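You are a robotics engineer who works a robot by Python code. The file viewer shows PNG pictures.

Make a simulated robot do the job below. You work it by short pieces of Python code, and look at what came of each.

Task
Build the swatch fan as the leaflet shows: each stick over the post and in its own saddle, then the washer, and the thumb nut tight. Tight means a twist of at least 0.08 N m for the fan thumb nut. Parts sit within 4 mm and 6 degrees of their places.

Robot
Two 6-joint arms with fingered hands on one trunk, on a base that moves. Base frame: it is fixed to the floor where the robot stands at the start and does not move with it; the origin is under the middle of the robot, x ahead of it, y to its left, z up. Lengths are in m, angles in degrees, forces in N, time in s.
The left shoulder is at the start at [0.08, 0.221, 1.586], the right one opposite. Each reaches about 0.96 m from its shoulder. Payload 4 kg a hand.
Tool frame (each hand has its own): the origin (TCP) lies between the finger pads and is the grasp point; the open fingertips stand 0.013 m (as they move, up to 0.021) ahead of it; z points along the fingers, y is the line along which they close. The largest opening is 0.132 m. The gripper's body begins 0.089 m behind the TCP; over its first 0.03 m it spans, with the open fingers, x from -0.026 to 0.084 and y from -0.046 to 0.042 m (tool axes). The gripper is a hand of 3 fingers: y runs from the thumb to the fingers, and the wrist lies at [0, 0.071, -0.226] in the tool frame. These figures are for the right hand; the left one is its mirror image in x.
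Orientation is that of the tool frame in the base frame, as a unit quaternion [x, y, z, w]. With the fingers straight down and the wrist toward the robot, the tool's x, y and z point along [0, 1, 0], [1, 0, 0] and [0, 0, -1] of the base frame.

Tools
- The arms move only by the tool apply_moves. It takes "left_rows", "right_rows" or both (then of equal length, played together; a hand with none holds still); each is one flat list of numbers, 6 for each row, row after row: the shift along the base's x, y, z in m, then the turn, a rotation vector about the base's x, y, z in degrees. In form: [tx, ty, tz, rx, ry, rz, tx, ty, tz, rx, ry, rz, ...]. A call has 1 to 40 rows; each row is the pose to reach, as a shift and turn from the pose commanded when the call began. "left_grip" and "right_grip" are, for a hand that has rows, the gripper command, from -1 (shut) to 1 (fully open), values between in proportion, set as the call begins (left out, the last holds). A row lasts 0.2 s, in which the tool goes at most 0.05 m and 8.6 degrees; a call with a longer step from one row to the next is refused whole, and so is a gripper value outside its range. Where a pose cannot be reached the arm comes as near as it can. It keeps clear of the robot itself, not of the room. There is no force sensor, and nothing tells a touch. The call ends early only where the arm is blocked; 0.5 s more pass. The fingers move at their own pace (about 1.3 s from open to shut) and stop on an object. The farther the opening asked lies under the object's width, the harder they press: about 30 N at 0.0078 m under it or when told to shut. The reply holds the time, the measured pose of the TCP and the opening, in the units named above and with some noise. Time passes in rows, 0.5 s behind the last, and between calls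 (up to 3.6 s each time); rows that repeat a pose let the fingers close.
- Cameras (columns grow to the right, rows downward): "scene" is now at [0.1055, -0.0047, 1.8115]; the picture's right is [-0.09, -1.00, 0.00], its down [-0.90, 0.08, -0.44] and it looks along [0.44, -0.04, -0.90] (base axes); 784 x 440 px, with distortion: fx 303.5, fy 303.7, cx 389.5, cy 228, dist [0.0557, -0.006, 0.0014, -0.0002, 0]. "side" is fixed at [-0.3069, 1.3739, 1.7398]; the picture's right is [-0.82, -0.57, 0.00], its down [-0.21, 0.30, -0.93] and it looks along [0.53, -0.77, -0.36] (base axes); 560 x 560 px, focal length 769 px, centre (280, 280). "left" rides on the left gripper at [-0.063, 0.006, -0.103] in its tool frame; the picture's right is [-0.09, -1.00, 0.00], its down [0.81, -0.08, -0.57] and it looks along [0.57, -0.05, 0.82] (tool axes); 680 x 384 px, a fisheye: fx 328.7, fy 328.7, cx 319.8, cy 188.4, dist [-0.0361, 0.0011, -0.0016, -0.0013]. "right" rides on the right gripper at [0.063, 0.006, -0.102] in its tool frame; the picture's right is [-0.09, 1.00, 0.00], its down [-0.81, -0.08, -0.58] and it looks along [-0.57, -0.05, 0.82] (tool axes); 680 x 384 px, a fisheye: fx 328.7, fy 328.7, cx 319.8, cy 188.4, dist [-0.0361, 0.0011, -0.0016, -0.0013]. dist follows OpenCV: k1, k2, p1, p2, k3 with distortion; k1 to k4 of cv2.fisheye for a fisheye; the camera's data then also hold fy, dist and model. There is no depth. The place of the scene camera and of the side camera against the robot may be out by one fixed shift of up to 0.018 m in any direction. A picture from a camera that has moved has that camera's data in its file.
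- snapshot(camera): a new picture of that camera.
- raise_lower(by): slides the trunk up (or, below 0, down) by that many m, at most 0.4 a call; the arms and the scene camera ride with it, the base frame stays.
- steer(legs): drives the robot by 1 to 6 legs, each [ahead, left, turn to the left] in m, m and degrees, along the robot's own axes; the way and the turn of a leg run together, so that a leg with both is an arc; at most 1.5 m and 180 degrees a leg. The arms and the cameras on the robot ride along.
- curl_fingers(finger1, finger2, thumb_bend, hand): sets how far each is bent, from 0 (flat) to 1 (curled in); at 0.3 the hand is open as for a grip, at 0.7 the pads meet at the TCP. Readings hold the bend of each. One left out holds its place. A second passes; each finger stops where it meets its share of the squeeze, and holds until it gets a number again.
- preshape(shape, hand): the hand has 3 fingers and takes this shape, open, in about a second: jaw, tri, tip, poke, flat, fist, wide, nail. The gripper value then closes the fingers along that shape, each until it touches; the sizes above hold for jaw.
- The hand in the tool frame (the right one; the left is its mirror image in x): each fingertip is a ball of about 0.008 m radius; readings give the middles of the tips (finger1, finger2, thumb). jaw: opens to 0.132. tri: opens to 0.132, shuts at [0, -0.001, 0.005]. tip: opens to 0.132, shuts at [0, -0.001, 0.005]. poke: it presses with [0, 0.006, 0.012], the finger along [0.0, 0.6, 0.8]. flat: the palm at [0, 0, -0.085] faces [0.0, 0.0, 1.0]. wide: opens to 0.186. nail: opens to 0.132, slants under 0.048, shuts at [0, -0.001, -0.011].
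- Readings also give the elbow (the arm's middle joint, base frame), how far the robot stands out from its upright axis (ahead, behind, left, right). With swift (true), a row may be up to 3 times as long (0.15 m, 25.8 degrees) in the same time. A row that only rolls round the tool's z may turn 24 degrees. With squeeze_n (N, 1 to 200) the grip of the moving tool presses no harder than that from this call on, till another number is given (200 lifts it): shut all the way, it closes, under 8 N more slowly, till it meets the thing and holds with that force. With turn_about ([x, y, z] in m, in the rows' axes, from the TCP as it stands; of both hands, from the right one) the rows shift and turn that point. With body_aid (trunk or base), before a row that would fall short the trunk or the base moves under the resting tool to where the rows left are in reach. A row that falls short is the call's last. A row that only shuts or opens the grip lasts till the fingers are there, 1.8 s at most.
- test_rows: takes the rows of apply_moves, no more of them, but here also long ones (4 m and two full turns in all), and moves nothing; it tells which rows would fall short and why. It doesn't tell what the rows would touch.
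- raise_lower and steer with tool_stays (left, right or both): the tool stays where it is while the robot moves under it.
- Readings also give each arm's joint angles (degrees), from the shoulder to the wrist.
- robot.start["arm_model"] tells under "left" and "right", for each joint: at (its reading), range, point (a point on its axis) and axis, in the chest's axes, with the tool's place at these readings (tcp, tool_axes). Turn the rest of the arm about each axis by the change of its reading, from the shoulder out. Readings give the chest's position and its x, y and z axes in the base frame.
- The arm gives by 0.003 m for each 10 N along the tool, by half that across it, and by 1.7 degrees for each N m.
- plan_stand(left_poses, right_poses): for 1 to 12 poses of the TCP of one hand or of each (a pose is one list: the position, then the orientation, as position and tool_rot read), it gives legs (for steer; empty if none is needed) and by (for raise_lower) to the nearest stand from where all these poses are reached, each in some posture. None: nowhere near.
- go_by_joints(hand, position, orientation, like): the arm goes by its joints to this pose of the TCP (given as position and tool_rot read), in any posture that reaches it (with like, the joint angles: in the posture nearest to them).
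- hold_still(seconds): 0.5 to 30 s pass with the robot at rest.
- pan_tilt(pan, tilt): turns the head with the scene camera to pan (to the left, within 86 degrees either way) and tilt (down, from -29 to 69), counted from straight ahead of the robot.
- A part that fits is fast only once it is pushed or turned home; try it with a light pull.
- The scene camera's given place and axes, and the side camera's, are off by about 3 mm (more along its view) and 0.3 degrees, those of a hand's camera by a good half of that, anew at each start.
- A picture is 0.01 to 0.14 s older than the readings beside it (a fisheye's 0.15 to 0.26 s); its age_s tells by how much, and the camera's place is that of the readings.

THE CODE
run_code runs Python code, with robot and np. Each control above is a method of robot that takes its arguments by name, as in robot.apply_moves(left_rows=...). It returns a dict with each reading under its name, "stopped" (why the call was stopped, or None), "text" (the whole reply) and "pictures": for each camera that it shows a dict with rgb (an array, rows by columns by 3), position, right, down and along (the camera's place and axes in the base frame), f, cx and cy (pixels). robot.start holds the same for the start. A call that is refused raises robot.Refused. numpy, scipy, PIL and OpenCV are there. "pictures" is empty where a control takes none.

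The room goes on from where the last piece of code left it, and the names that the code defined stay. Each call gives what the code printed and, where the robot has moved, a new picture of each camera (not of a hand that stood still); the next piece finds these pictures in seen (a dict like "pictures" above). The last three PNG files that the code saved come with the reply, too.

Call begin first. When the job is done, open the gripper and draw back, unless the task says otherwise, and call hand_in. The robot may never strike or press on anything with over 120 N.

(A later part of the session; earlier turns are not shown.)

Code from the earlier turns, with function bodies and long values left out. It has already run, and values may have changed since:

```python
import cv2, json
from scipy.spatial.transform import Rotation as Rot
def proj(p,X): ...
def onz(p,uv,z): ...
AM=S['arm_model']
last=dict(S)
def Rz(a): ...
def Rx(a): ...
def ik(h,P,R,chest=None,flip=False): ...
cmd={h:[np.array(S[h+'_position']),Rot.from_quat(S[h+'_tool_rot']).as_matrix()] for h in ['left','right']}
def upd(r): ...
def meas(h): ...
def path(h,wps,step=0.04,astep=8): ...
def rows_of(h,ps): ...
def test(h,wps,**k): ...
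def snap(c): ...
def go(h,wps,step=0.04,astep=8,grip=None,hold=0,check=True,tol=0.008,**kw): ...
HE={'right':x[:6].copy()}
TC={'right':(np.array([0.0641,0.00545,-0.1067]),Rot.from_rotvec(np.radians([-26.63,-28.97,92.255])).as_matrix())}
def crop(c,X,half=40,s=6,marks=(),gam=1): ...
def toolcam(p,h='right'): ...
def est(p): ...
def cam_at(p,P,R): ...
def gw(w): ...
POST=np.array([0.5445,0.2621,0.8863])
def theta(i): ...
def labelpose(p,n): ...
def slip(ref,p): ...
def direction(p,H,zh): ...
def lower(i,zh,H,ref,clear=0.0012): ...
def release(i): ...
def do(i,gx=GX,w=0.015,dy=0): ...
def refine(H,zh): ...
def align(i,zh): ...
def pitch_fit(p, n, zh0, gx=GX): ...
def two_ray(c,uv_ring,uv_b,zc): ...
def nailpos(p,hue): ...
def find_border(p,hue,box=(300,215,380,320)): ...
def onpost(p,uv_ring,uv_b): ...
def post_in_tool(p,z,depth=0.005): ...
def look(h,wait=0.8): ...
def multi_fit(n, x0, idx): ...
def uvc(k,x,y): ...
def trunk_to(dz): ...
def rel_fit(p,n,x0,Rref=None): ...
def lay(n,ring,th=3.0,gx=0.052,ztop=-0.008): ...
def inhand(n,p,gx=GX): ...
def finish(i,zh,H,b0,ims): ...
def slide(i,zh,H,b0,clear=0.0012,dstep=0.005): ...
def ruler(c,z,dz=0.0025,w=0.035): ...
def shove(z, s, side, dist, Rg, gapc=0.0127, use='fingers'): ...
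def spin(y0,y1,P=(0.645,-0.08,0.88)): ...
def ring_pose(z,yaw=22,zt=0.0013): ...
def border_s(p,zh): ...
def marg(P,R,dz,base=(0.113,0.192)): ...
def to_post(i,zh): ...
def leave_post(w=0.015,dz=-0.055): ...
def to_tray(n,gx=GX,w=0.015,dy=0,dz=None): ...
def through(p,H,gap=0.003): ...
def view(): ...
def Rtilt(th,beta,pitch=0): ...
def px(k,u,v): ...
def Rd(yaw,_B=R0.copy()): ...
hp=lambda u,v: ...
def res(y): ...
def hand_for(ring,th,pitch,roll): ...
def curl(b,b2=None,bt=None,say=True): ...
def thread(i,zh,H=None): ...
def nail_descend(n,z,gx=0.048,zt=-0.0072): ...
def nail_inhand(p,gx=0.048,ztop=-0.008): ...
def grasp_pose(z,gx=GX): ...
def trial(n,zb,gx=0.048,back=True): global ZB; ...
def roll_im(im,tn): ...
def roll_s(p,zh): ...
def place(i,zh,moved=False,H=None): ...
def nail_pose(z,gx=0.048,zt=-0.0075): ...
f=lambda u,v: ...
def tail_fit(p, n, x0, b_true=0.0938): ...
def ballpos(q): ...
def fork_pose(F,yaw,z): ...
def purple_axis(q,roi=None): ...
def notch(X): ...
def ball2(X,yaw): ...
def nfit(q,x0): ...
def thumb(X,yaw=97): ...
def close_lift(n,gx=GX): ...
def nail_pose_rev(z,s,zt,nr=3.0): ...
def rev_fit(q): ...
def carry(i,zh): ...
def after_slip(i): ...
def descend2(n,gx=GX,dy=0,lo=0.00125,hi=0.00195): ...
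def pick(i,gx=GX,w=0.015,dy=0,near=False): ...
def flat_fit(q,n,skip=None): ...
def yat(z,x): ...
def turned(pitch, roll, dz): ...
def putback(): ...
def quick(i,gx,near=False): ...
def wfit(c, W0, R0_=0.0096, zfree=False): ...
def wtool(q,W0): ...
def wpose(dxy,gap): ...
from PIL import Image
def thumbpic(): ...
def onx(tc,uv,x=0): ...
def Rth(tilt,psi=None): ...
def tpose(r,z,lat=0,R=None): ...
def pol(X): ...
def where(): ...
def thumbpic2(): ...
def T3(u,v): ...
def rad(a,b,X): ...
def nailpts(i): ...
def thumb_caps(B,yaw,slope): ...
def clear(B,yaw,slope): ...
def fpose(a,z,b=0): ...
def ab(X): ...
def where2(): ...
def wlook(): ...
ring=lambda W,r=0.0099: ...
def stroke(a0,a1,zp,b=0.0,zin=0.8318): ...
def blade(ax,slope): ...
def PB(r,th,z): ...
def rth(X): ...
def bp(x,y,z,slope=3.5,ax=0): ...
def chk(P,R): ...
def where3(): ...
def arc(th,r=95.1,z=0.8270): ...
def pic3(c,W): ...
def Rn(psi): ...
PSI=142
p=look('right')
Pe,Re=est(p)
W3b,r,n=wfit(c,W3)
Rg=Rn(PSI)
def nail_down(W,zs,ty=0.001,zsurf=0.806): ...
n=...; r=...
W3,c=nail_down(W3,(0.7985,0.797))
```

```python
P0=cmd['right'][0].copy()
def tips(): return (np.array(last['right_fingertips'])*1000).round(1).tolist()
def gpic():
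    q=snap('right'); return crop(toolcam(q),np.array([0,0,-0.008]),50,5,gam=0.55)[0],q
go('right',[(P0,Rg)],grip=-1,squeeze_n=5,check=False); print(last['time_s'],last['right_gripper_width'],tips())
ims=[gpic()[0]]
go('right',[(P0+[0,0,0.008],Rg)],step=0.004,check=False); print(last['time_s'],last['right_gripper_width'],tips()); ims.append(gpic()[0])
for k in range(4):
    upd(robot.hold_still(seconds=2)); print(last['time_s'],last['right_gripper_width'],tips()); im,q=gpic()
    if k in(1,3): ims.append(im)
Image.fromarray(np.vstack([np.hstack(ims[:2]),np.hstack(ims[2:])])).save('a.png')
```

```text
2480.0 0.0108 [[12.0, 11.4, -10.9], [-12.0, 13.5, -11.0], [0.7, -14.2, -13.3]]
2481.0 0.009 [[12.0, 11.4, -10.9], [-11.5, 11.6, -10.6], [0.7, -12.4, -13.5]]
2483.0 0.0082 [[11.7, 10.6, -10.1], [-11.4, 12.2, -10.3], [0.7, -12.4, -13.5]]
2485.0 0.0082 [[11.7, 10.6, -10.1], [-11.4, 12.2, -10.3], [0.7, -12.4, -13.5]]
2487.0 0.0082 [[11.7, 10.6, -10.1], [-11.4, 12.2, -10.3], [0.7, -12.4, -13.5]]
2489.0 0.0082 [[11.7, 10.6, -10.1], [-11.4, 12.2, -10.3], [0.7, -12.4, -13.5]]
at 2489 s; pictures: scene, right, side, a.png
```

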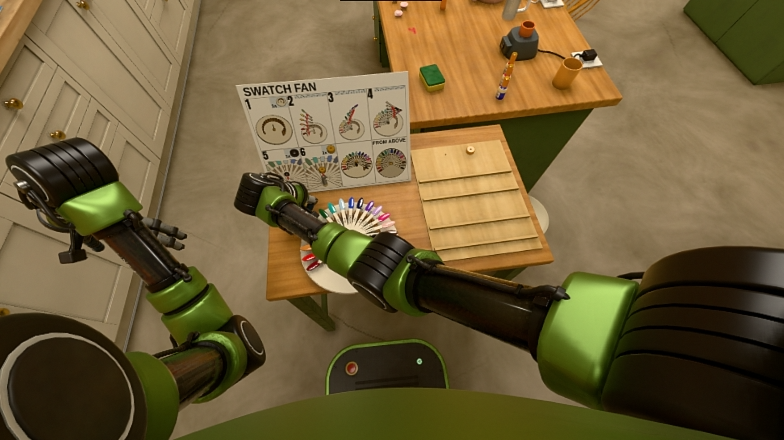

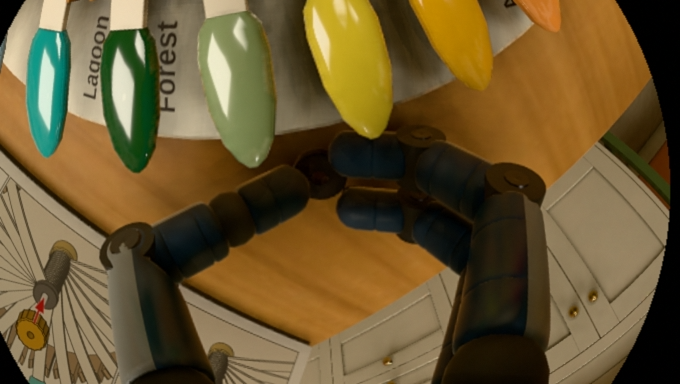

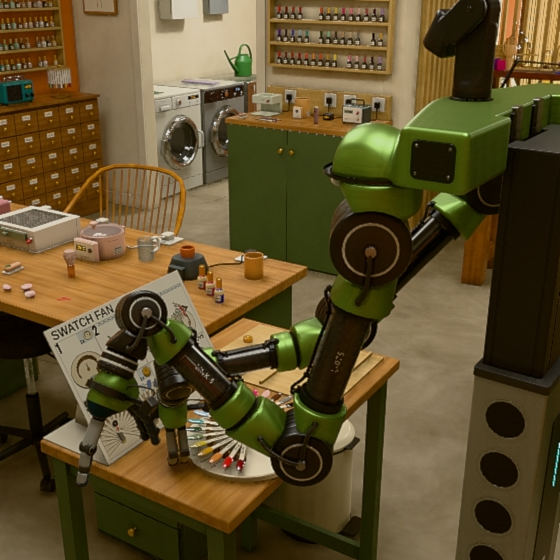

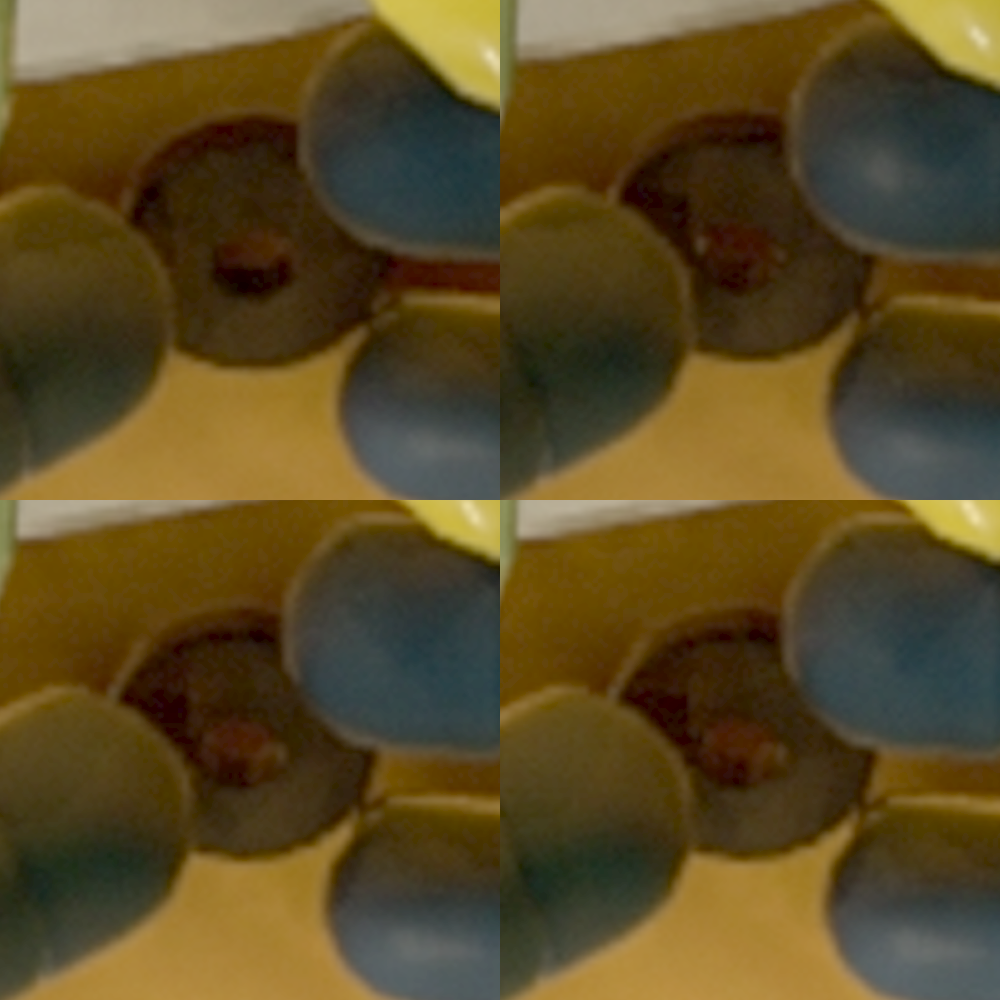

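```python
P1=P0+[0,0,0.008]; out=np.array([np.cos(np.radians(57)),np.sin(np.radians(57)),0]); ims=[]
for k in range(3):
    go('right',[(P1+out*0.016,Rg)],step=0.016,check=False); go('right',[(P1+out*0.008,Rn(PSI+8))],step=0.016,check=False); go('right',[(P1+out*0.004,Rg)],step=0.016,check=False)
    upd(robot.hold_still(seconds=6)); print(last['time_s'],last['right_gripper_width'],tips()); im,q=gpic(); ims.append(im)
Image.fromarray(np.hstack(ims)).save('a.png')
```

```text
2497.5 0.0069 [[12.7, 10.5, -10.2], [-12.2, 11.9, -9.8], [0.7, -12.4, -13.5]]
2505.9 0.0079 [[12.7, 10.5, -10.2], [-12.2, 11.9, -9.8], [-1.0, -12.4, -13.3]]
2514.2 0.0079 [[12.7, 10.5, -10.2], [-12.2, 11.9, -9.8], [-0.2, -12.4, -12.9]]
at 2514 s; pictures: scene, right, side, a.png
```

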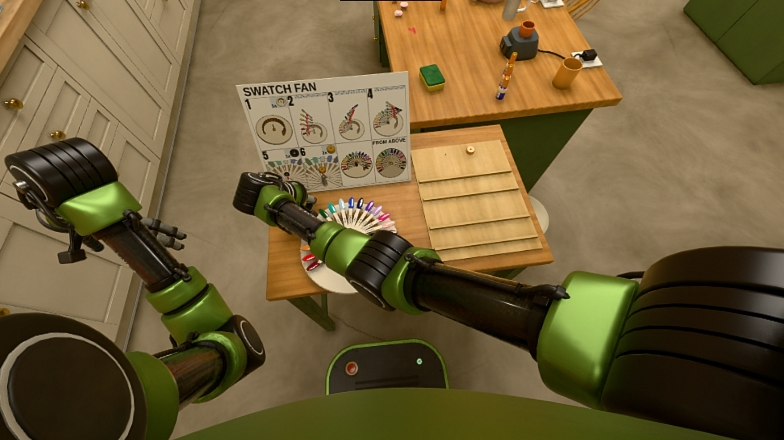

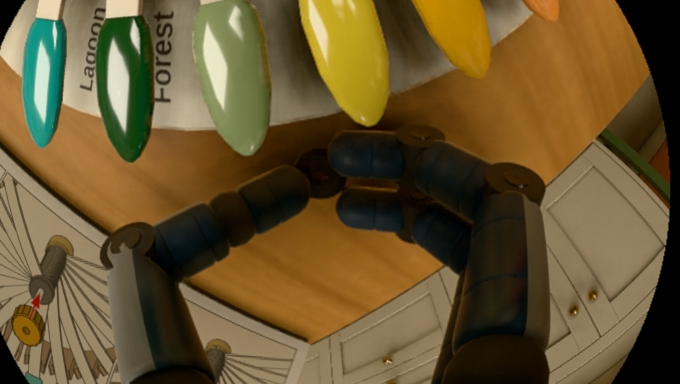

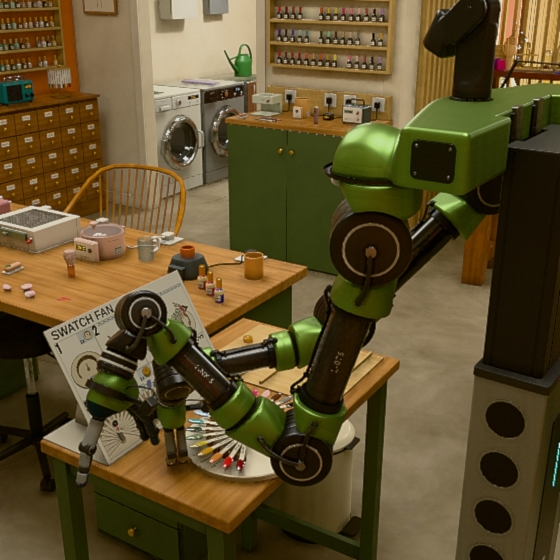

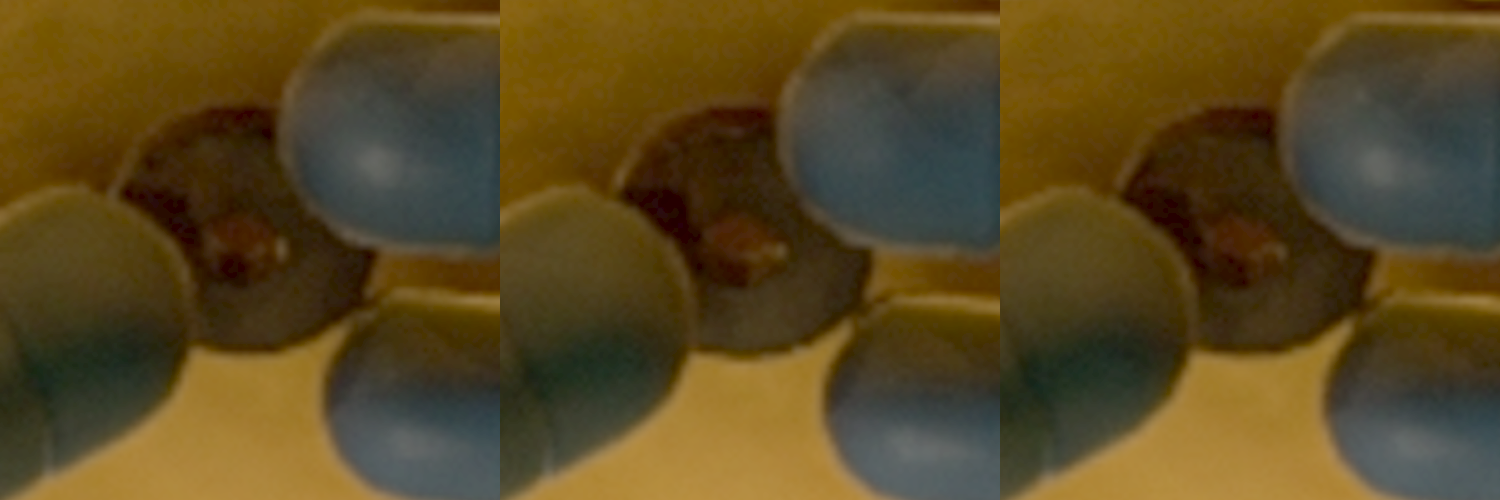

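```python
print(HE.keys(),TC.keys(),TC['left'][0],TC['right'][0])
def obs_pose(az,dist,z,e=40,tgt=None):
    tgt=POST if tgt is None else tgt
    h=-np.array([np.cos(np.radians(az)),np.sin(np.radians(az)),0]); c_,s_=np.cos(np.radians(e)),np.sin(np.radians(e)); up=np.array([0,0,1.])
    zt=h*c_-up*s_; xt=up*c_+h*s_; R=np.c_[xt,np.cross(zt,xt),zt]
    C=np.r_[tgt[:2],z]-h*dist; return C-R@TC['left'][0],R
for az in (110,125,140,155):
    for e in (35,50):
        P,R=obs_pose(az,0.19,0.888,e); q,m=ik('left',P,R); print(az,e,P.round(3),(P+R@[0,0.071,-0.226]).round(3),q.round(0),round(m))
print(meas('left'),last['left_joint angles'])
```

```text
Traceback (most recent call last):
  File "code332", line 1, in <module>
    print(HE.keys(),TC.keys(),TC['left'][0],TC['right'][0])
                              ~~^^^^^^^^
KeyError: 'left'
at 2514 s; pictures: none, as the robot has not moved
```

```python
LC=np.array([-0.063,0.006,-0.103])
def obs_pose(az,dist,z,e=40,tgt=None):
    tgt=POST if tgt is None else tgt
    h=-np.array([np.cos(np.radians(az)),np.sin(np.radians(az)),0]); c_,s_=np.cos(np.radians(e)),np.sin(np.radians(e)); up=np.array([0,0,1.])
    zt=h*c_-up*s_; xt=up*c_+h*s_; R=np.c_[xt,np.cross(zt,xt),zt]
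    C=np.r_[tgt[:2],z]-h*dist; return C-R@LC,R
for az in (110,125,140,155):
    for e in (25,35,50):
        P,R=obs_pose(az,0.19,0.888,e); q,m=ik('left',P,R); print(az,e,P.round(3),(P+R@[0,0.071,-0.226]).round(3),q.round(0),round(m))
print(meas('left')[0],last['left_joint angles'],AM['left']['range'])
```

```text
110 25 [0.526 0.33  0.902] [0.389 0.498 0.997] [  23.  -25.    0.  118.   64.  -54. -178.] -6
110 35 [0.526 0.329 0.881] [0.396 0.479 1.01 ] [  17.  -25.    0.  120.   50.  -51. -173.] -1
110 50 [0.524 0.335 0.85 ] [0.408 0.447 1.023] [   9.  -25.    0.  122.   28.  -50. -162.] 10
125 25 [0.509 0.323 0.902] [0.334 0.45  0.997] [  14.  -36.    0.  124.   55.  -30. -167.] 5
125 35 [0.51  0.322 0.881] [0.345 0.433 1.01 ] [   7.  -35.    0.  125.   29.  -31. -147.] 22
125 50 [0.506 0.327 0.85 ] [0.365 0.406 1.023] [  -3.  -32.    0.  126.   -0.  -40. -127.] 21
140 25 [0.495 0.312 0.902] [0.292 0.389 0.997] [-14. -43.   0. 126. -51. -20. -52.] 21
140 35 [0.495 0.311 0.881] [0.308 0.376 1.01 ] [-18. -41.   0. 128. -42. -33. -66.] 19
140 50 [0.49  0.315 0.85 ] [0.334 0.354 1.023] [-22. -35.   0. 128. -37. -50. -79.] 19
155 25 [0.484 0.297 0.902] [0.268 0.319 0.997] [-50. -40.   0. 125. -71. -68. -19.] 22
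155 35 [0.484 0.297 0.881] [0.286 0.311 1.01 ] [-47. -38.   0. 127. -62. -69. -34.] 20
155 50 [0.479 0.299 0.85 ] [0.317 0.297 1.023] [-43. -33.   0. 126. -51. -76. -53.] 21
[0.5002 0.6597 1.0086] [29.4, 8.8, 0.0, 128.8, -36.6, -110.4, -141.1] [[-107.0, 107.0], [-66.0, 124.0], [0.0, 0.0], [2.0, 147.0], [-164.0, 164.0], [-115.0, 115.0], [-172.0, 172.0]]
at 2514 s; pictures: none, as the robot has not moved
```

```python
Pl,Rl=meas('left'); cmd['left']=[Pl,Rl]
Ps,Rs=obs_pose(125,0.32,0.95,40); print(Ps,ik('left',Ps,Rs))
Pm,Rm=obs_pose(110,0.40,1.03,65); print(Pm,ik('left',Pm,Rm))
test('left',[(Pm,Rm),(Ps,Rs)])
```

```text
[0.4344 0.4299 0.9321] (array([ 52.8199, -37.2811,   0.    , 137.642 ,  53.1866, -70.4225, 176.7205]), -4.72053258395681)
[0.4477 0.5455 0.9633] (array([ 50.8514, -12.9671,   0.    , 138.363 ,  37.4891, -95.1853, 172.3075]), -0.3075199591292517)
left hand would fall short: row 8, 9, 10, 11, 12, 13, 14 (row 8: joint 6 at its end (1 is at the shoulder); short by 0.007 m and 4.0 degrees; no clear posture reaches the last pose from here; it does with the base 0.1 m ahead and 0.0 to the left; it does with the tool turned by [-9.0, -23.0, 16.0] degrees about the base axes; with body_aid the robot looks for a place from which the rows are in reach)
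left fingertips at the last pose, as now bent (base frame): [[0.372, 0.39, 0.92], [0.381, 0.378, 0.939], [0.498, 0.47, 0.93]]
at 2514 s; pictures: scene, side
```

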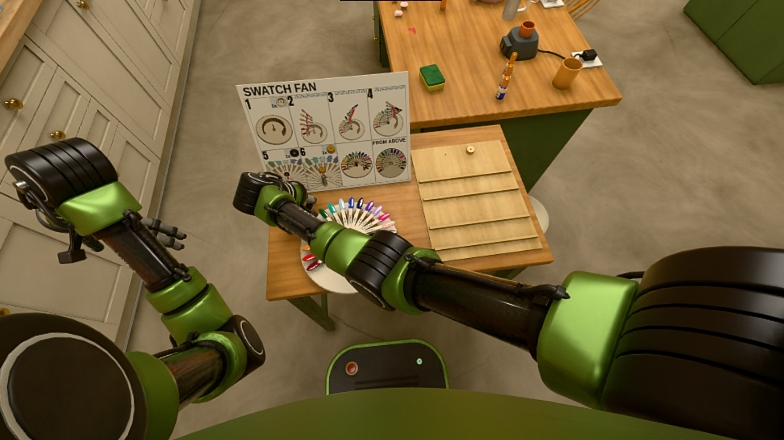

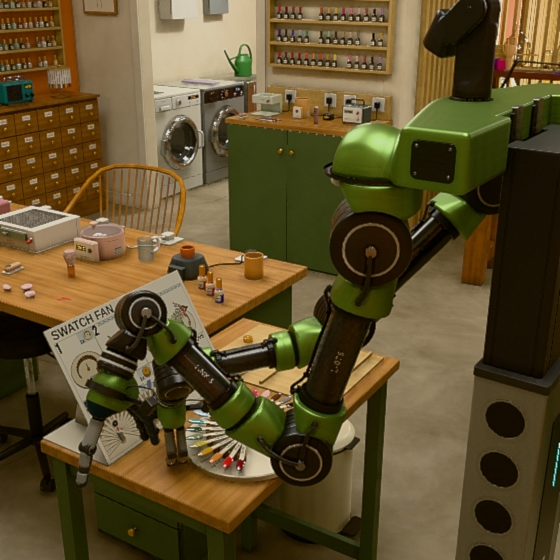

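```python
def pathmarg(h,wps):
    ps=path(h,wps,0.04,8); ms=[ik(h,P,R) for P,R in ps]
    return round(min(m[1] for m in ms)),round(max(abs(ms[i+1][0]-ms[i][0]).max() for i in range(len(ms)-1))),ps
for az,dist,z,e in ((140,0.25,0.95,45),(145,0.25,0.95,45),(145,0.26,0.97,55),(150,0.26,0.95,45),(140,0.24,0.99,55)):
    Ps,Rs=obs_pose(az,dist,z,e); Pm=np.array([0.47,0.50,0.97]); Rm=obs_pose(165,0.3,1,70)[1]
    m,j,ps=pathmarg('left',[(Pm,Rm),(Ps,Rs)])
    print(az,dist,z,e,Ps.round(3),ik('left',Ps,Rs)[0].round(0),m,j)
print(last['right_elbow'],meas('right')[0]+meas('right')[1]@[0,0.071,-0.226])
```

```text
140 0.25 0.95 45 [0.447 0.352 0.922] [ -9. -48.   0. 142. -24. -41. -94.] -51 10
145 0.25 0.95 45 [0.439 0.343 0.922] [-25. -49.   0. 142. -43. -53. -69.] -51 16
145 0.26 0.97 55 [0.426 0.353 0.922] [-27. -46.   0. 146. -39. -66. -80.] -51 11
150 0.26 0.95 45 [0.424 0.339 0.922] [-43. -49.   0. 142. -53. -69. -51.] -51 19
140 0.24 0.99 55 [0.449 0.35  0.942] [-17. -41.   0. 147. -28. -63. -97.] -52 9
[0.3625, 0.175, 1.1096] [0.5818 0.4342 1.0332]
at 2514 s; pictures: none, as the robot has not moved
```

```python
for az,dist,z,e in ((138,0.24,0.915,38),(142,0.25,0.915,38)):
  Ps,Rs=obs_pose(az,dist,z,e)
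  for Pm,azm,em in (([0.52,0.62,0.90],180,65),([0.50,0.62,0.90],180,50)):
    for Pn,azn,en in (([0.47,0.47,0.90],160,42),([0.48,0.46,0.905],150,40),([0.47,0.47,0.90],175,42)):
        wps=[(np.array(Pm),obs_pose(azm,0.3,1,em)[1]),(np.array(Pn),obs_pose(azn,0.3,1,en)[1]),(Ps,Rs)]
        m,j,ps=pathmarg('left',wps); print(az,Ps.round(3),Pm,em,Pn,azn,'|',m,j,ik('left',Ps,Rs)[0].round(0))
```

```text
138 [0.459 0.347 0.901] [0.52, 0.62, 0.9] 65 [0.47, 0.47, 0.9] 160 | 11 12 [  -1.  -47.    0.  135.  -11.  -27. -104.]
138 [0.459 0.347 0.901] [0.52, 0.62, 0.9] 65 [0.48, 0.46, 0.905] 150 | 12 23 [  -1.  -47.    0.  135.  -11.  -27. -104.]
138 [0.459 0.347 0.901] [0.52, 0.62, 0.9] 65 [0.47, 0.47, 0.9] 175 | 11 22 [  -1.  -47.    0.  135.  -11.  -27. -104.]
138 [0.459 0.347 0.901] [0.5, 0.62, 0.9] 50 [0.47, 0.47, 0.9] 160 | 11 15 [  -1.  -47.    0.  135.  -11.  -27. -104.]
138 [0.459 0.347 0.901] [0.5, 0.62, 0.9] 50 [0.48, 0.46, 0.905] 150 | 12 23 [  -1.  -47.    0.  135.  -11.  -27. -104.]
138 [0.459 0.347 0.901] [0.5, 0.62, 0.9] 50 [0.47, 0.47, 0.9] 175 | 11 18 [  -1.  -47.    0.  135.  -11.  -27. -104.]
142 [0.446 0.347 0.901] [0.52, 0.62, 0.9] 65 [0.47, 0.47, 0.9] 160 | 11 15 [-11. -50.   0. 136. -36. -30. -75.]
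142 [0.446 0.347 0.901] [0.52, 0.62, 0.9] 65 [0.48, 0.46, 0.905] 150 | 11 38 [-11. -50.   0. 136. -36. -30. -75.]
142 [0.446 0.347 0.901] [0.52, 0.62, 0.9] 65 [0.47, 0.47, 0.9] 175 | 11 22 [-11. -50.   0. 136. -36. -30. -75.]
142 [0.446 0.347 0.901] [0.5, 0.62, 0.9] 50 [0.47, 0.47, 0.9] 160 | 11 15 [-11. -50.   0. 136. -36. -30. -75.]
142 [0.446 0.347 0.901] [0.5, 0.62, 0.9] 50 [0.48, 0.46, 0.905] 150 | 11 38 [-11. -50.   0. 136. -36. -30. -75.]
142 [0.446 0.347 0.901] [0.5, 0.62, 0.9] 50 [0.47, 0.47, 0.9] 175 | 11 18 [-11. -50.   0. 136. -36. -30. -75.]
at 2514 s; pictures: none, as the robot has not moved
```

```python
Lw=[(np.array([0.52,0.62,0.90]),obs_pose(180,0.3,1,65)[1]),(np.array([0.47,0.47,0.90]),obs_pose(160,0.3,1,42)[1])]
go('left',Lw,step=0.03,astep=6)
print(last['left_joint angles'],last['left_elbow'],last['right_gripper_width'],tips())
im,q=gpic(); Image.fromarray(im).save('a.png')
for z in (-0.0062,-0.0083): print(wtool(q,np.array([0.0,-0.001,z]))[:2])
```

```text
Traceback (most recent call last):
  File "code337", line 2, in <module>
    go('left',Lw,step=0.03,astep=6)
    ~~^^^^^^^^^^^^^^^^^^^^^^^^^^^^^
  File "code20", line 9, in go
    if 'every row is in reach' not in t: raise Short(t)
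                                         ^^^^^^^^^^^^^^
Short: left hand would fall short: row 7, 8, 9, 10, 11 (row 7: the arm would meet the robot's body; short by 0.008 m and 1.0 degrees; no clear posture reaches the last pose from here; it does with the base 0.1 m ahead and 0.0 to the left; it does with the tool turned by [9.0, -3.0, 11.0] degrees about the base axes; with body_aid the robot looks for a place from which the rows are in reach)
left fingertips at the last pose, as now bent (base frame): [[0.441, 0.402, 0.888], [0.457, 0.396, 0.906], [0.499, 0.539, 0.897]]
at 2514 s; pictures: scene, side
```

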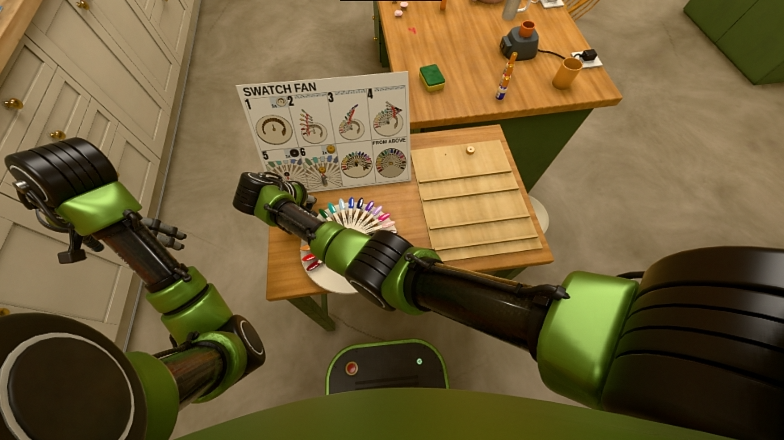

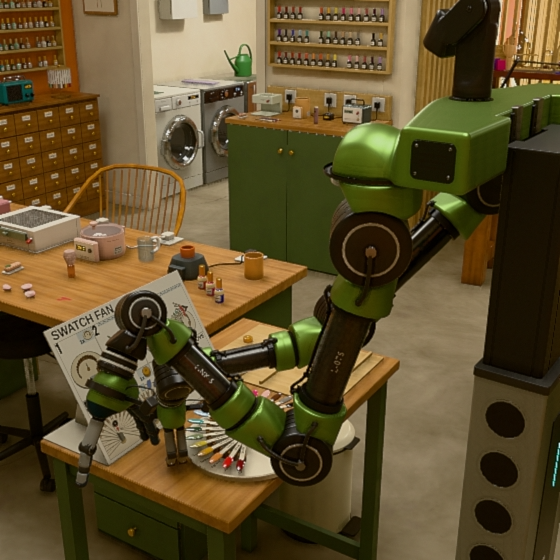

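```python
def tst(h,wps):
    ps=path(h,wps,0.04,8); t=robot.test_rows(**{h+'_rows':rows_of(h,ps[:40])})['text']; return 'OK' if 'every row is in reach' in t else t[27:130]
for az,e,dist in ((112,48,0.19),(120,45,0.19),(125,42,0.19),(130,40,0.19),(120,45,0.22)):
    Ps,Rs=obs_pose(az,dist,0.892,e); Pq,Rq=obs_pose(az+4,dist+0.05,0.935,e+8)
    wps=[(np.array([0.53,0.58,0.91]),obs_pose(160,0.3,1,80)[1]),(Pq,Rq),(Ps,Rs)]
    print(az,e,Pq.round(3),Ps.round(3),pathmarg('left',wps)[:2],ik('left',Ps,Rs)[0].round(0),tst('left',wps))
```

```text
112 48 [0.493 0.382 0.885] [0.522 0.333 0.858] (10, 7) [   9.  -26.    0.  123.   28.  -48. -160.]  row 9, 10, 11, 12, 13 (row 9: the arm would meet the robot's body; short by 0.028 m and 7.0 degrees; a
120 45 [0.478 0.371 0.891] [0.513 0.328 0.864] (10, 7) [   5.  -31.    0.  126.   20.  -40. -147.]  row 7, 8, 9, 10, 11, 12 (row 7: the arm would meet the robot's body; short by 0.006 m and 1.0 degrees;
125 42 [0.47  0.363 0.897] [0.509 0.324 0.87 ] (9, 8) [   2.  -34.    0.  127.   13.  -35. -135.]  row 7, 8, 9, 10, 11, 12 (row 7: the arm would meet the robot's body; short by 0.018 m and 3.0 degrees;
130 40 [0.462 0.356 0.901] [0.504 0.32  0.874] (8, 9) [  -3.  -37.    0.  128.   -1.  -31. -118.]  row 7, 8, 9, 10, 11, 12 (row 7: the arm would meet the robot's body; short by 0.026 m and 4.0 degrees;
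120 45 [0.461 0.396 0.891] [0.498 0.354 0.864] (10, 10) [  14.  -33.    0.  126.   30.  -43. -159.]  row 7, 8, 9, 10, 11, 12 (row 7: the arm would meet the robot's body; short by 0.007 m and 2.0 degrees;
at 2514 s; pictures: scene, side
```

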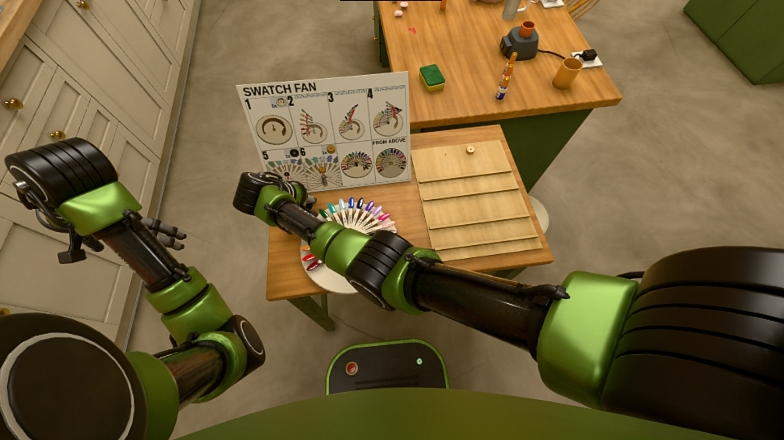

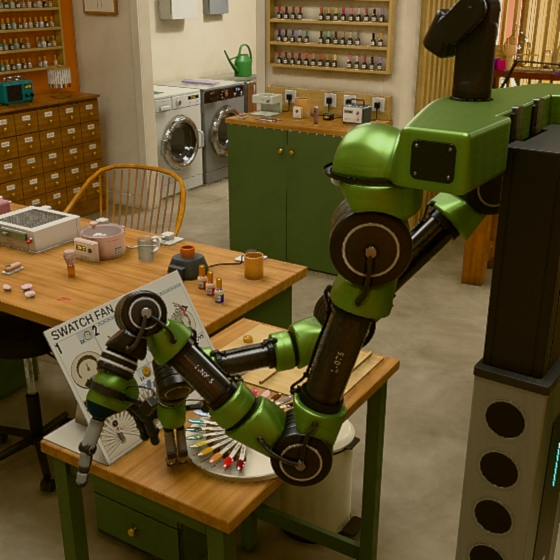

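```python
for az in (70,80,90,100):
  for dist in (0.2,0.38):
    P,R=obs_pose(az,dist,0.892,38)
    print(az,dist,P.round(3),[(q.round(0).tolist(),round(m)) for q,m in (ik('left',P,R),ik('left',P,R,flip=True))])
```

```text
70 0.2 [0.578 0.335 0.878] [([16.0, 3.0, 0.0, 96.0, 60.0, -85.0, 166.0], 6), ([16.0, 3.0, 0.0, 96.0, -120.0, 85.0, -14.0], 30)]
70 0.38 [0.639 0.504 0.878] [([32.0, 23.0, 0.0, 68.0, 62.0, -96.0, 152.0], 19), ([32.0, 23.0, 0.0, 68.0, -118.0, 96.0, -28.0], 19)]
80 0.2 [0.564 0.34  0.878] [([19.0, -4.0, 0.0, 104.0, 59.0, -79.0, 171.0], 1), ([19.0, -4.0, 0.0, 104.0, -121.0, 79.0, -9.0], 36)]
80 0.38 [0.596 0.517 0.878] [([38.0, 13.0, 0.0, 82.0, 62.0, -94.0, 158.0], 14), ([38.0, 13.0, 0.0, 82.0, -118.0, 94.0, -22.0], 21)]
90 0.2 [0.55  0.342 0.878] [([20.0, -11.0, 0.0, 110.0, 56.0, -72.0, 175.0], -3), ([20.0, -11.0, 0.0, 110.0, -124.0, 72.0, -5.0], 37)]
90 0.38 [0.55  0.522 0.878] [([44.0, 4.0, 0.0, 95.0, 62.0, -92.0, 162.0], 10), ([44.0, 4.0, 0.0, 95.0, -118.0, 92.0, -18.0], 23)]
100 0.2 [0.537 0.342 0.878] [([20.0, -18.0, 0.0, 116.0, 52.0, -63.0, -180.0], -8), ([20.0, -18.0, 0.0, 116.0, -128.0, 63.0, 0.0], 31)]
100 0.38 [0.505 0.519 0.878] [([51.0, -6.0, 0.0, 105.0, 61.0, -90.0, 165.0], 7), ([51.0, -6.0, 0.0, 105.0, -119.0, 90.0, -15.0], 25)]
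at 2514 s; pictures: none, as the robot has not moved
```

```python
sc=snap('scene')
for uv in ((175,190),(150,330),(200,60)):
    print(onz(sc,uv,0.0) , onz(sc,(uv[0]-75,uv[1]-30),0.9))
Pl,Rl=meas('left'); cmd['left']=[Pl,Rl]
go('left',[(np.array([0.48,0.73,1.0]),Rl)],step=0.03)
Po,Ro=obs_pose(90,0.2,0.892,38); Pt=np.array([0.52,0.66,0.98]); q,m=ik('left',Pt,Ro,flip=True); print(q.round(0),m,last['left_joint angles'])
```

```text
[[ 1.3597  1.3952 -0.    ]] [[0.829  0.9312 0.9   ]]
[[0.5408 1.3309 0.    ]] [[0.4383 0.861  0.9   ]]
[[2.5496 1.4476 0.    ]] [[1.4017 1.0138 0.9   ]]
[  58.   20.    0.   91. -114.  109.  -13.] 5.634677284401647 [40.3, 10.9, 0.0, 124.0, -30.1, -104.1, -146.1]
at 2515 s; pictures: scene, left, side
```

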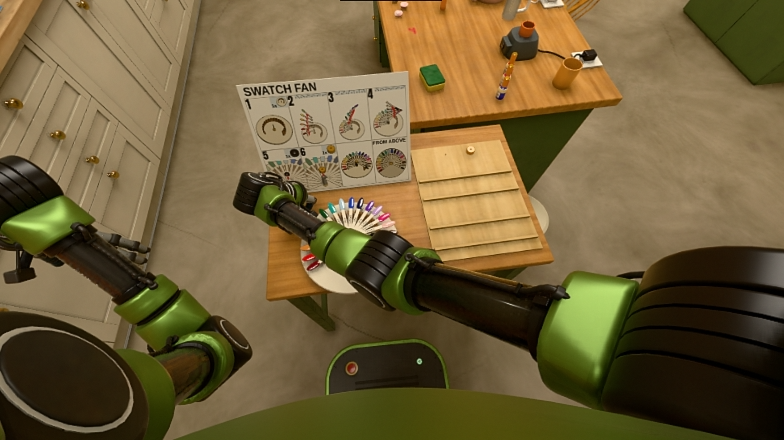

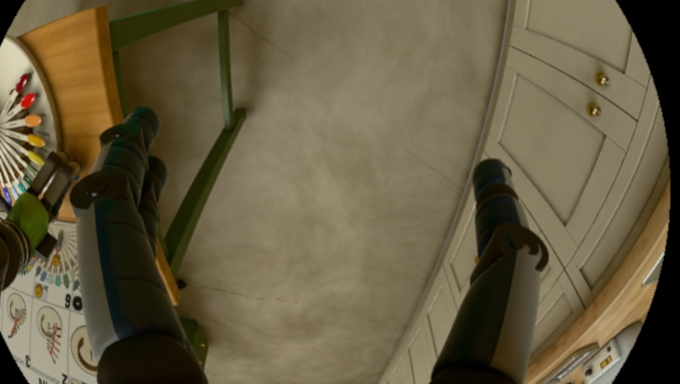

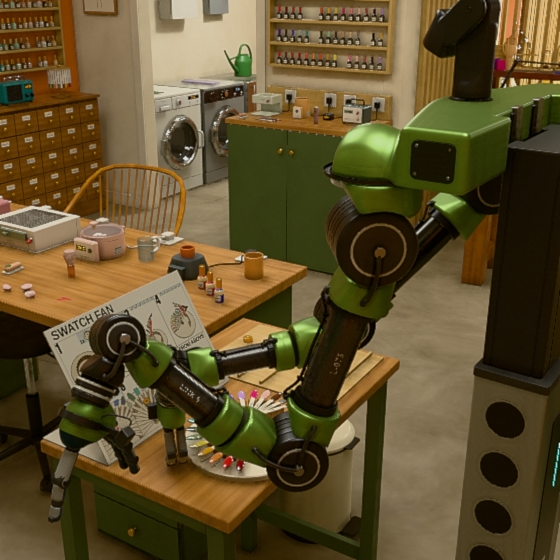

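```python
Pt=np.array([0.50,0.64,0.91]); q,m=ik('left',Pt,Ro,flip=True); print(q.round(0),m)
r=upd(robot.go_by_joints(hand='left',position=Pt.tolist(),orientation=Rot.from_matrix(Ro).as_quat().tolist(),like=q.tolist()))
print(r['text'][:200],last['left_joint angles'],meas('left')[0],last['right_gripper_width'],tips(),meas('right')[0]-cmd['right'][0],last['trunk travel left (down, up)'])
cmd['left']=[Pt,Ro]
```

```text
[  59.   14.    0.   87. -116.  106.  -22.] 8.848884526092576
time_s: 2521.5
left_position: [0.4991, 0.6402, 0.9098]
left_tool_rot: [-0.634, 0.637, -0.31, -0.31]
left_gripper_width: 0.1316
left_shape: jaw
left_bend: [0.3, 0.3, 0.29]
left_fingertips: [[-0.0117, 0 [59.5, 13.6, 0.0, 88.2, -116.0, 106.7, -22.2] [0.4991 0.6402 0.9098] 0.0078 [[12.3, 10.7, -10.4], [-12.2, 11.9, -9.8], [-0.1, -13.5, -12.6]] [-0.0002 -0.0011 -0.0006] [-0.628, 0.212]
at 2522 s; pictures: scene, left, side
```

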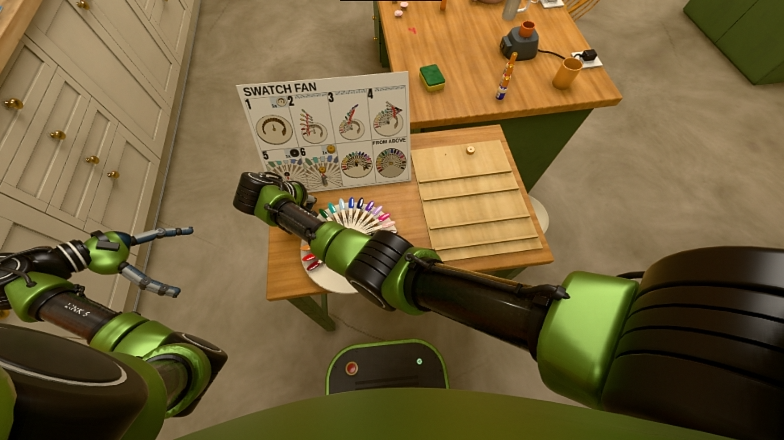

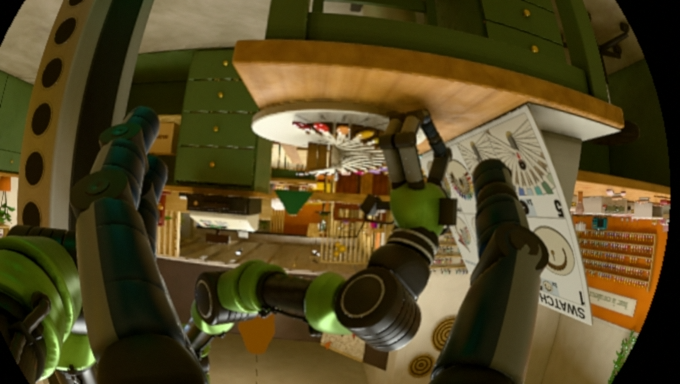

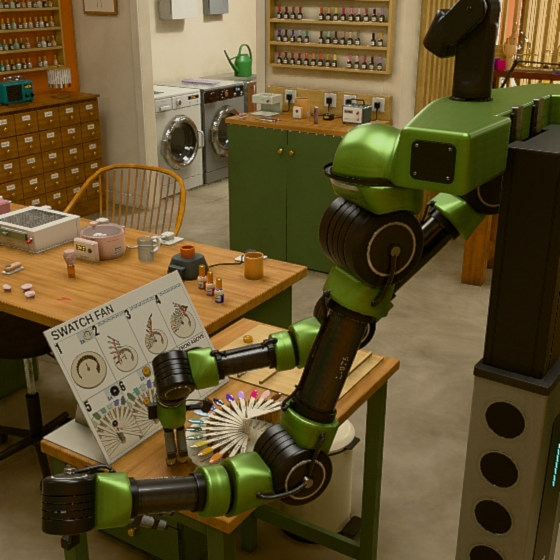

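```python
PSI=160; Rg=Rn(PSI)
P=cmd['right'][0]
print(tst('right',[(np.r_[P[:2],0.905],Rn(150)),(np.r_[POST[:2],0.905],Rg)]))
go('right',[(np.r_[P[:2],0.84],Rn(142))],step=0.008)
go('right',[(np.r_[P[:2],0.905],Rn(150)),(np.r_[POST[:2],0.905],Rg)],step=0.014,astep=3)
print(last['right_gripper_width'],tips())
print(tst('left',[(Po+[0,0.12,0.01],Ro),(Po,Ro)]))
go('left',[(Po+[0,0.12,0.01],Ro),(Po,Ro)],step=0.025)
upd(robot.hold_still(seconds=0.5))
def lpic(X=None,half=45,s=10,gam=0.7):
    L=snap('left'); X=POST if X is None else X
    im,inf=crop(L,X,half,s,gam=gam); return im[::-1,::-1].copy(),L,inf
im,L,inf=lpic(); im2,q=gpic(); Image.fromarray(im).save('a.png'); Image.fromarray(im2).save('b.png'); print(last['right_gripper_width'],tips())
```

```text
OK
0.0069 [[11.9, 10.9, -9.9], [-12.2, 11.9, -9.8], [-0.1, -13.0, -13.5]]
OK
0.0069 [[11.9, 10.9, -9.9], [-12.2, 11.9, -9.8], [-0.1, -13.0, -13.5]]
at 2531 s; pictures: scene, right, left, side, a.png, b.png
```

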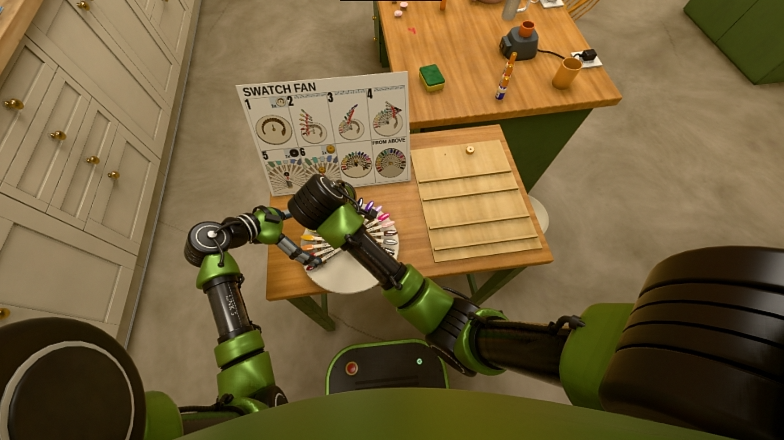

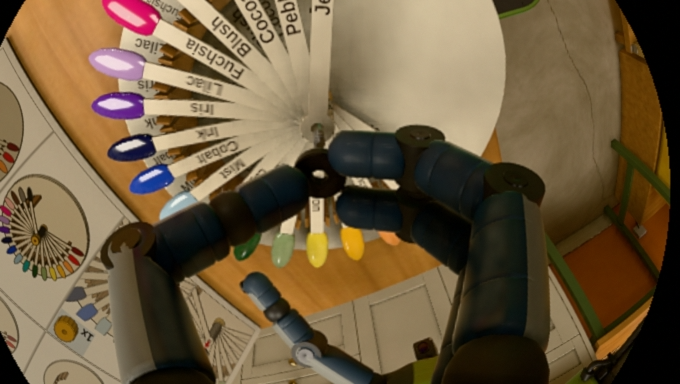

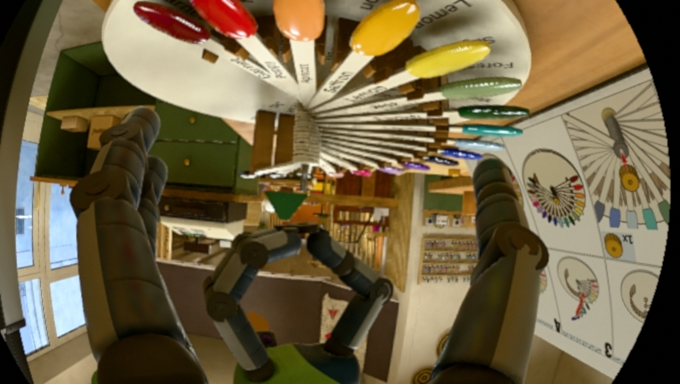

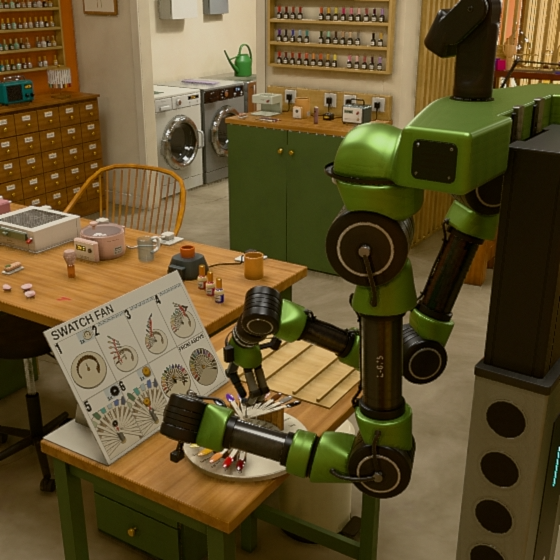

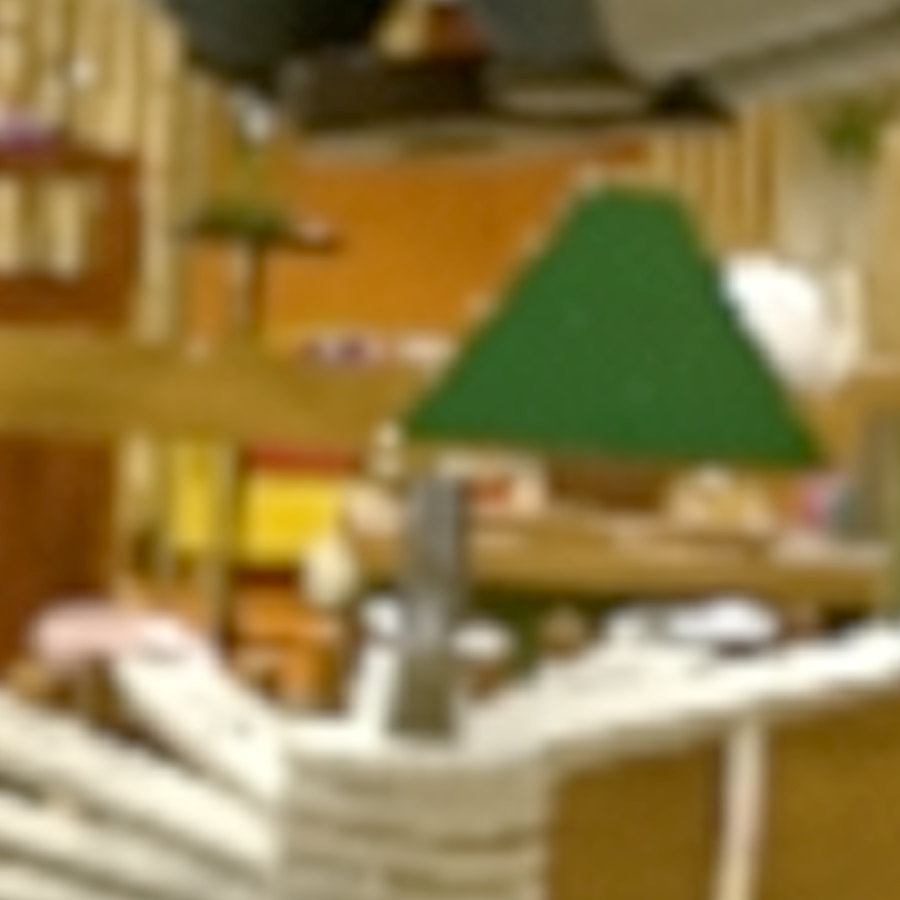

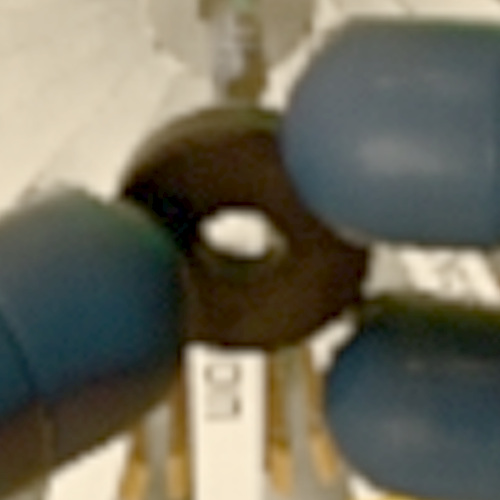

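```python
def side(L,cx=None,zc=0.886,hw=0.024,hh=0.020,s=20,gam=0.75,ticks=True):
    cx=POST if cx is None else cx
    h=np.r_[cx[:2]-L['position'][:2],0]; h/=np.linalg.norm(h); rt=np.array([h[1],-h[0],0])
    a=np.arange(-hw,hw,0.001/s); z=np.arange(zc+hh,zc-hh,-0.001/s); A,Z=np.meshgrid(a,z)
    X=np.c_[cx[0]+A.ravel()*rt[0],cx[1]+A.ravel()*rt[1],Z.ravel()]; uv=proj(L,X).astype(np.float32)
    im=cv2.remap(L['rgb'],uv[:,0].reshape(A.shape),uv[:,1].reshape(A.shape),cv2.INTER_CUBIC); im=(255*(im/255.)**gam).astype(np.uint8)
    if ticks:
        for k in range(int(round(-hw*1000)),int(hw*1000)+1):
            x=int(round((k/1000+hw)*1000*s)); cv2.line(im,(x,0),(x,18 if k%5==0 else 8),(255,0,0),1)
        for k in range(int(np.ceil((zc-hh)*1000)),int((zc+hh)*1000)+1):
            y=int(round((zc+hh-k/1000)*1000*s)); cv2.line(im,(0,y),(18 if k%5==0 else 8,y),(255,0,0),1)
            if k%5==0: cv2.putText(im,str(k),(20,y+5),0,0.5,(255,0,0),1)
    return im
Rg=Rz(PSI-90)@Rx(-1.0)@Rd(90)
go('right',[(np.r_[POST[:2],0.893],Rg)],step=0.003,astep=1)
p=look('right'); Pe,Re=est(p); c=cam_at(p,Pe,Re); L=snap('left'); print(Pe,last['right_gripper_width'],tips())
Image.fromarray(side(L)).save('a.png')
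im,inf=crop(toolcam(p),np.array([0,0,-0.003]),45,10,gam=0.6); Image.fromarray(im).save('b.png'); print(inf)
```

```text
[0.545  0.261  0.8923] 0.0069 [[11.9, 10.9, -9.9], [-12.2, 11.9, -9.8], [-0.1, -13.0, -13.5]]
(276, 125, 10)
at 2533 s; pictures: scene, right, side, a.png, b.png
```

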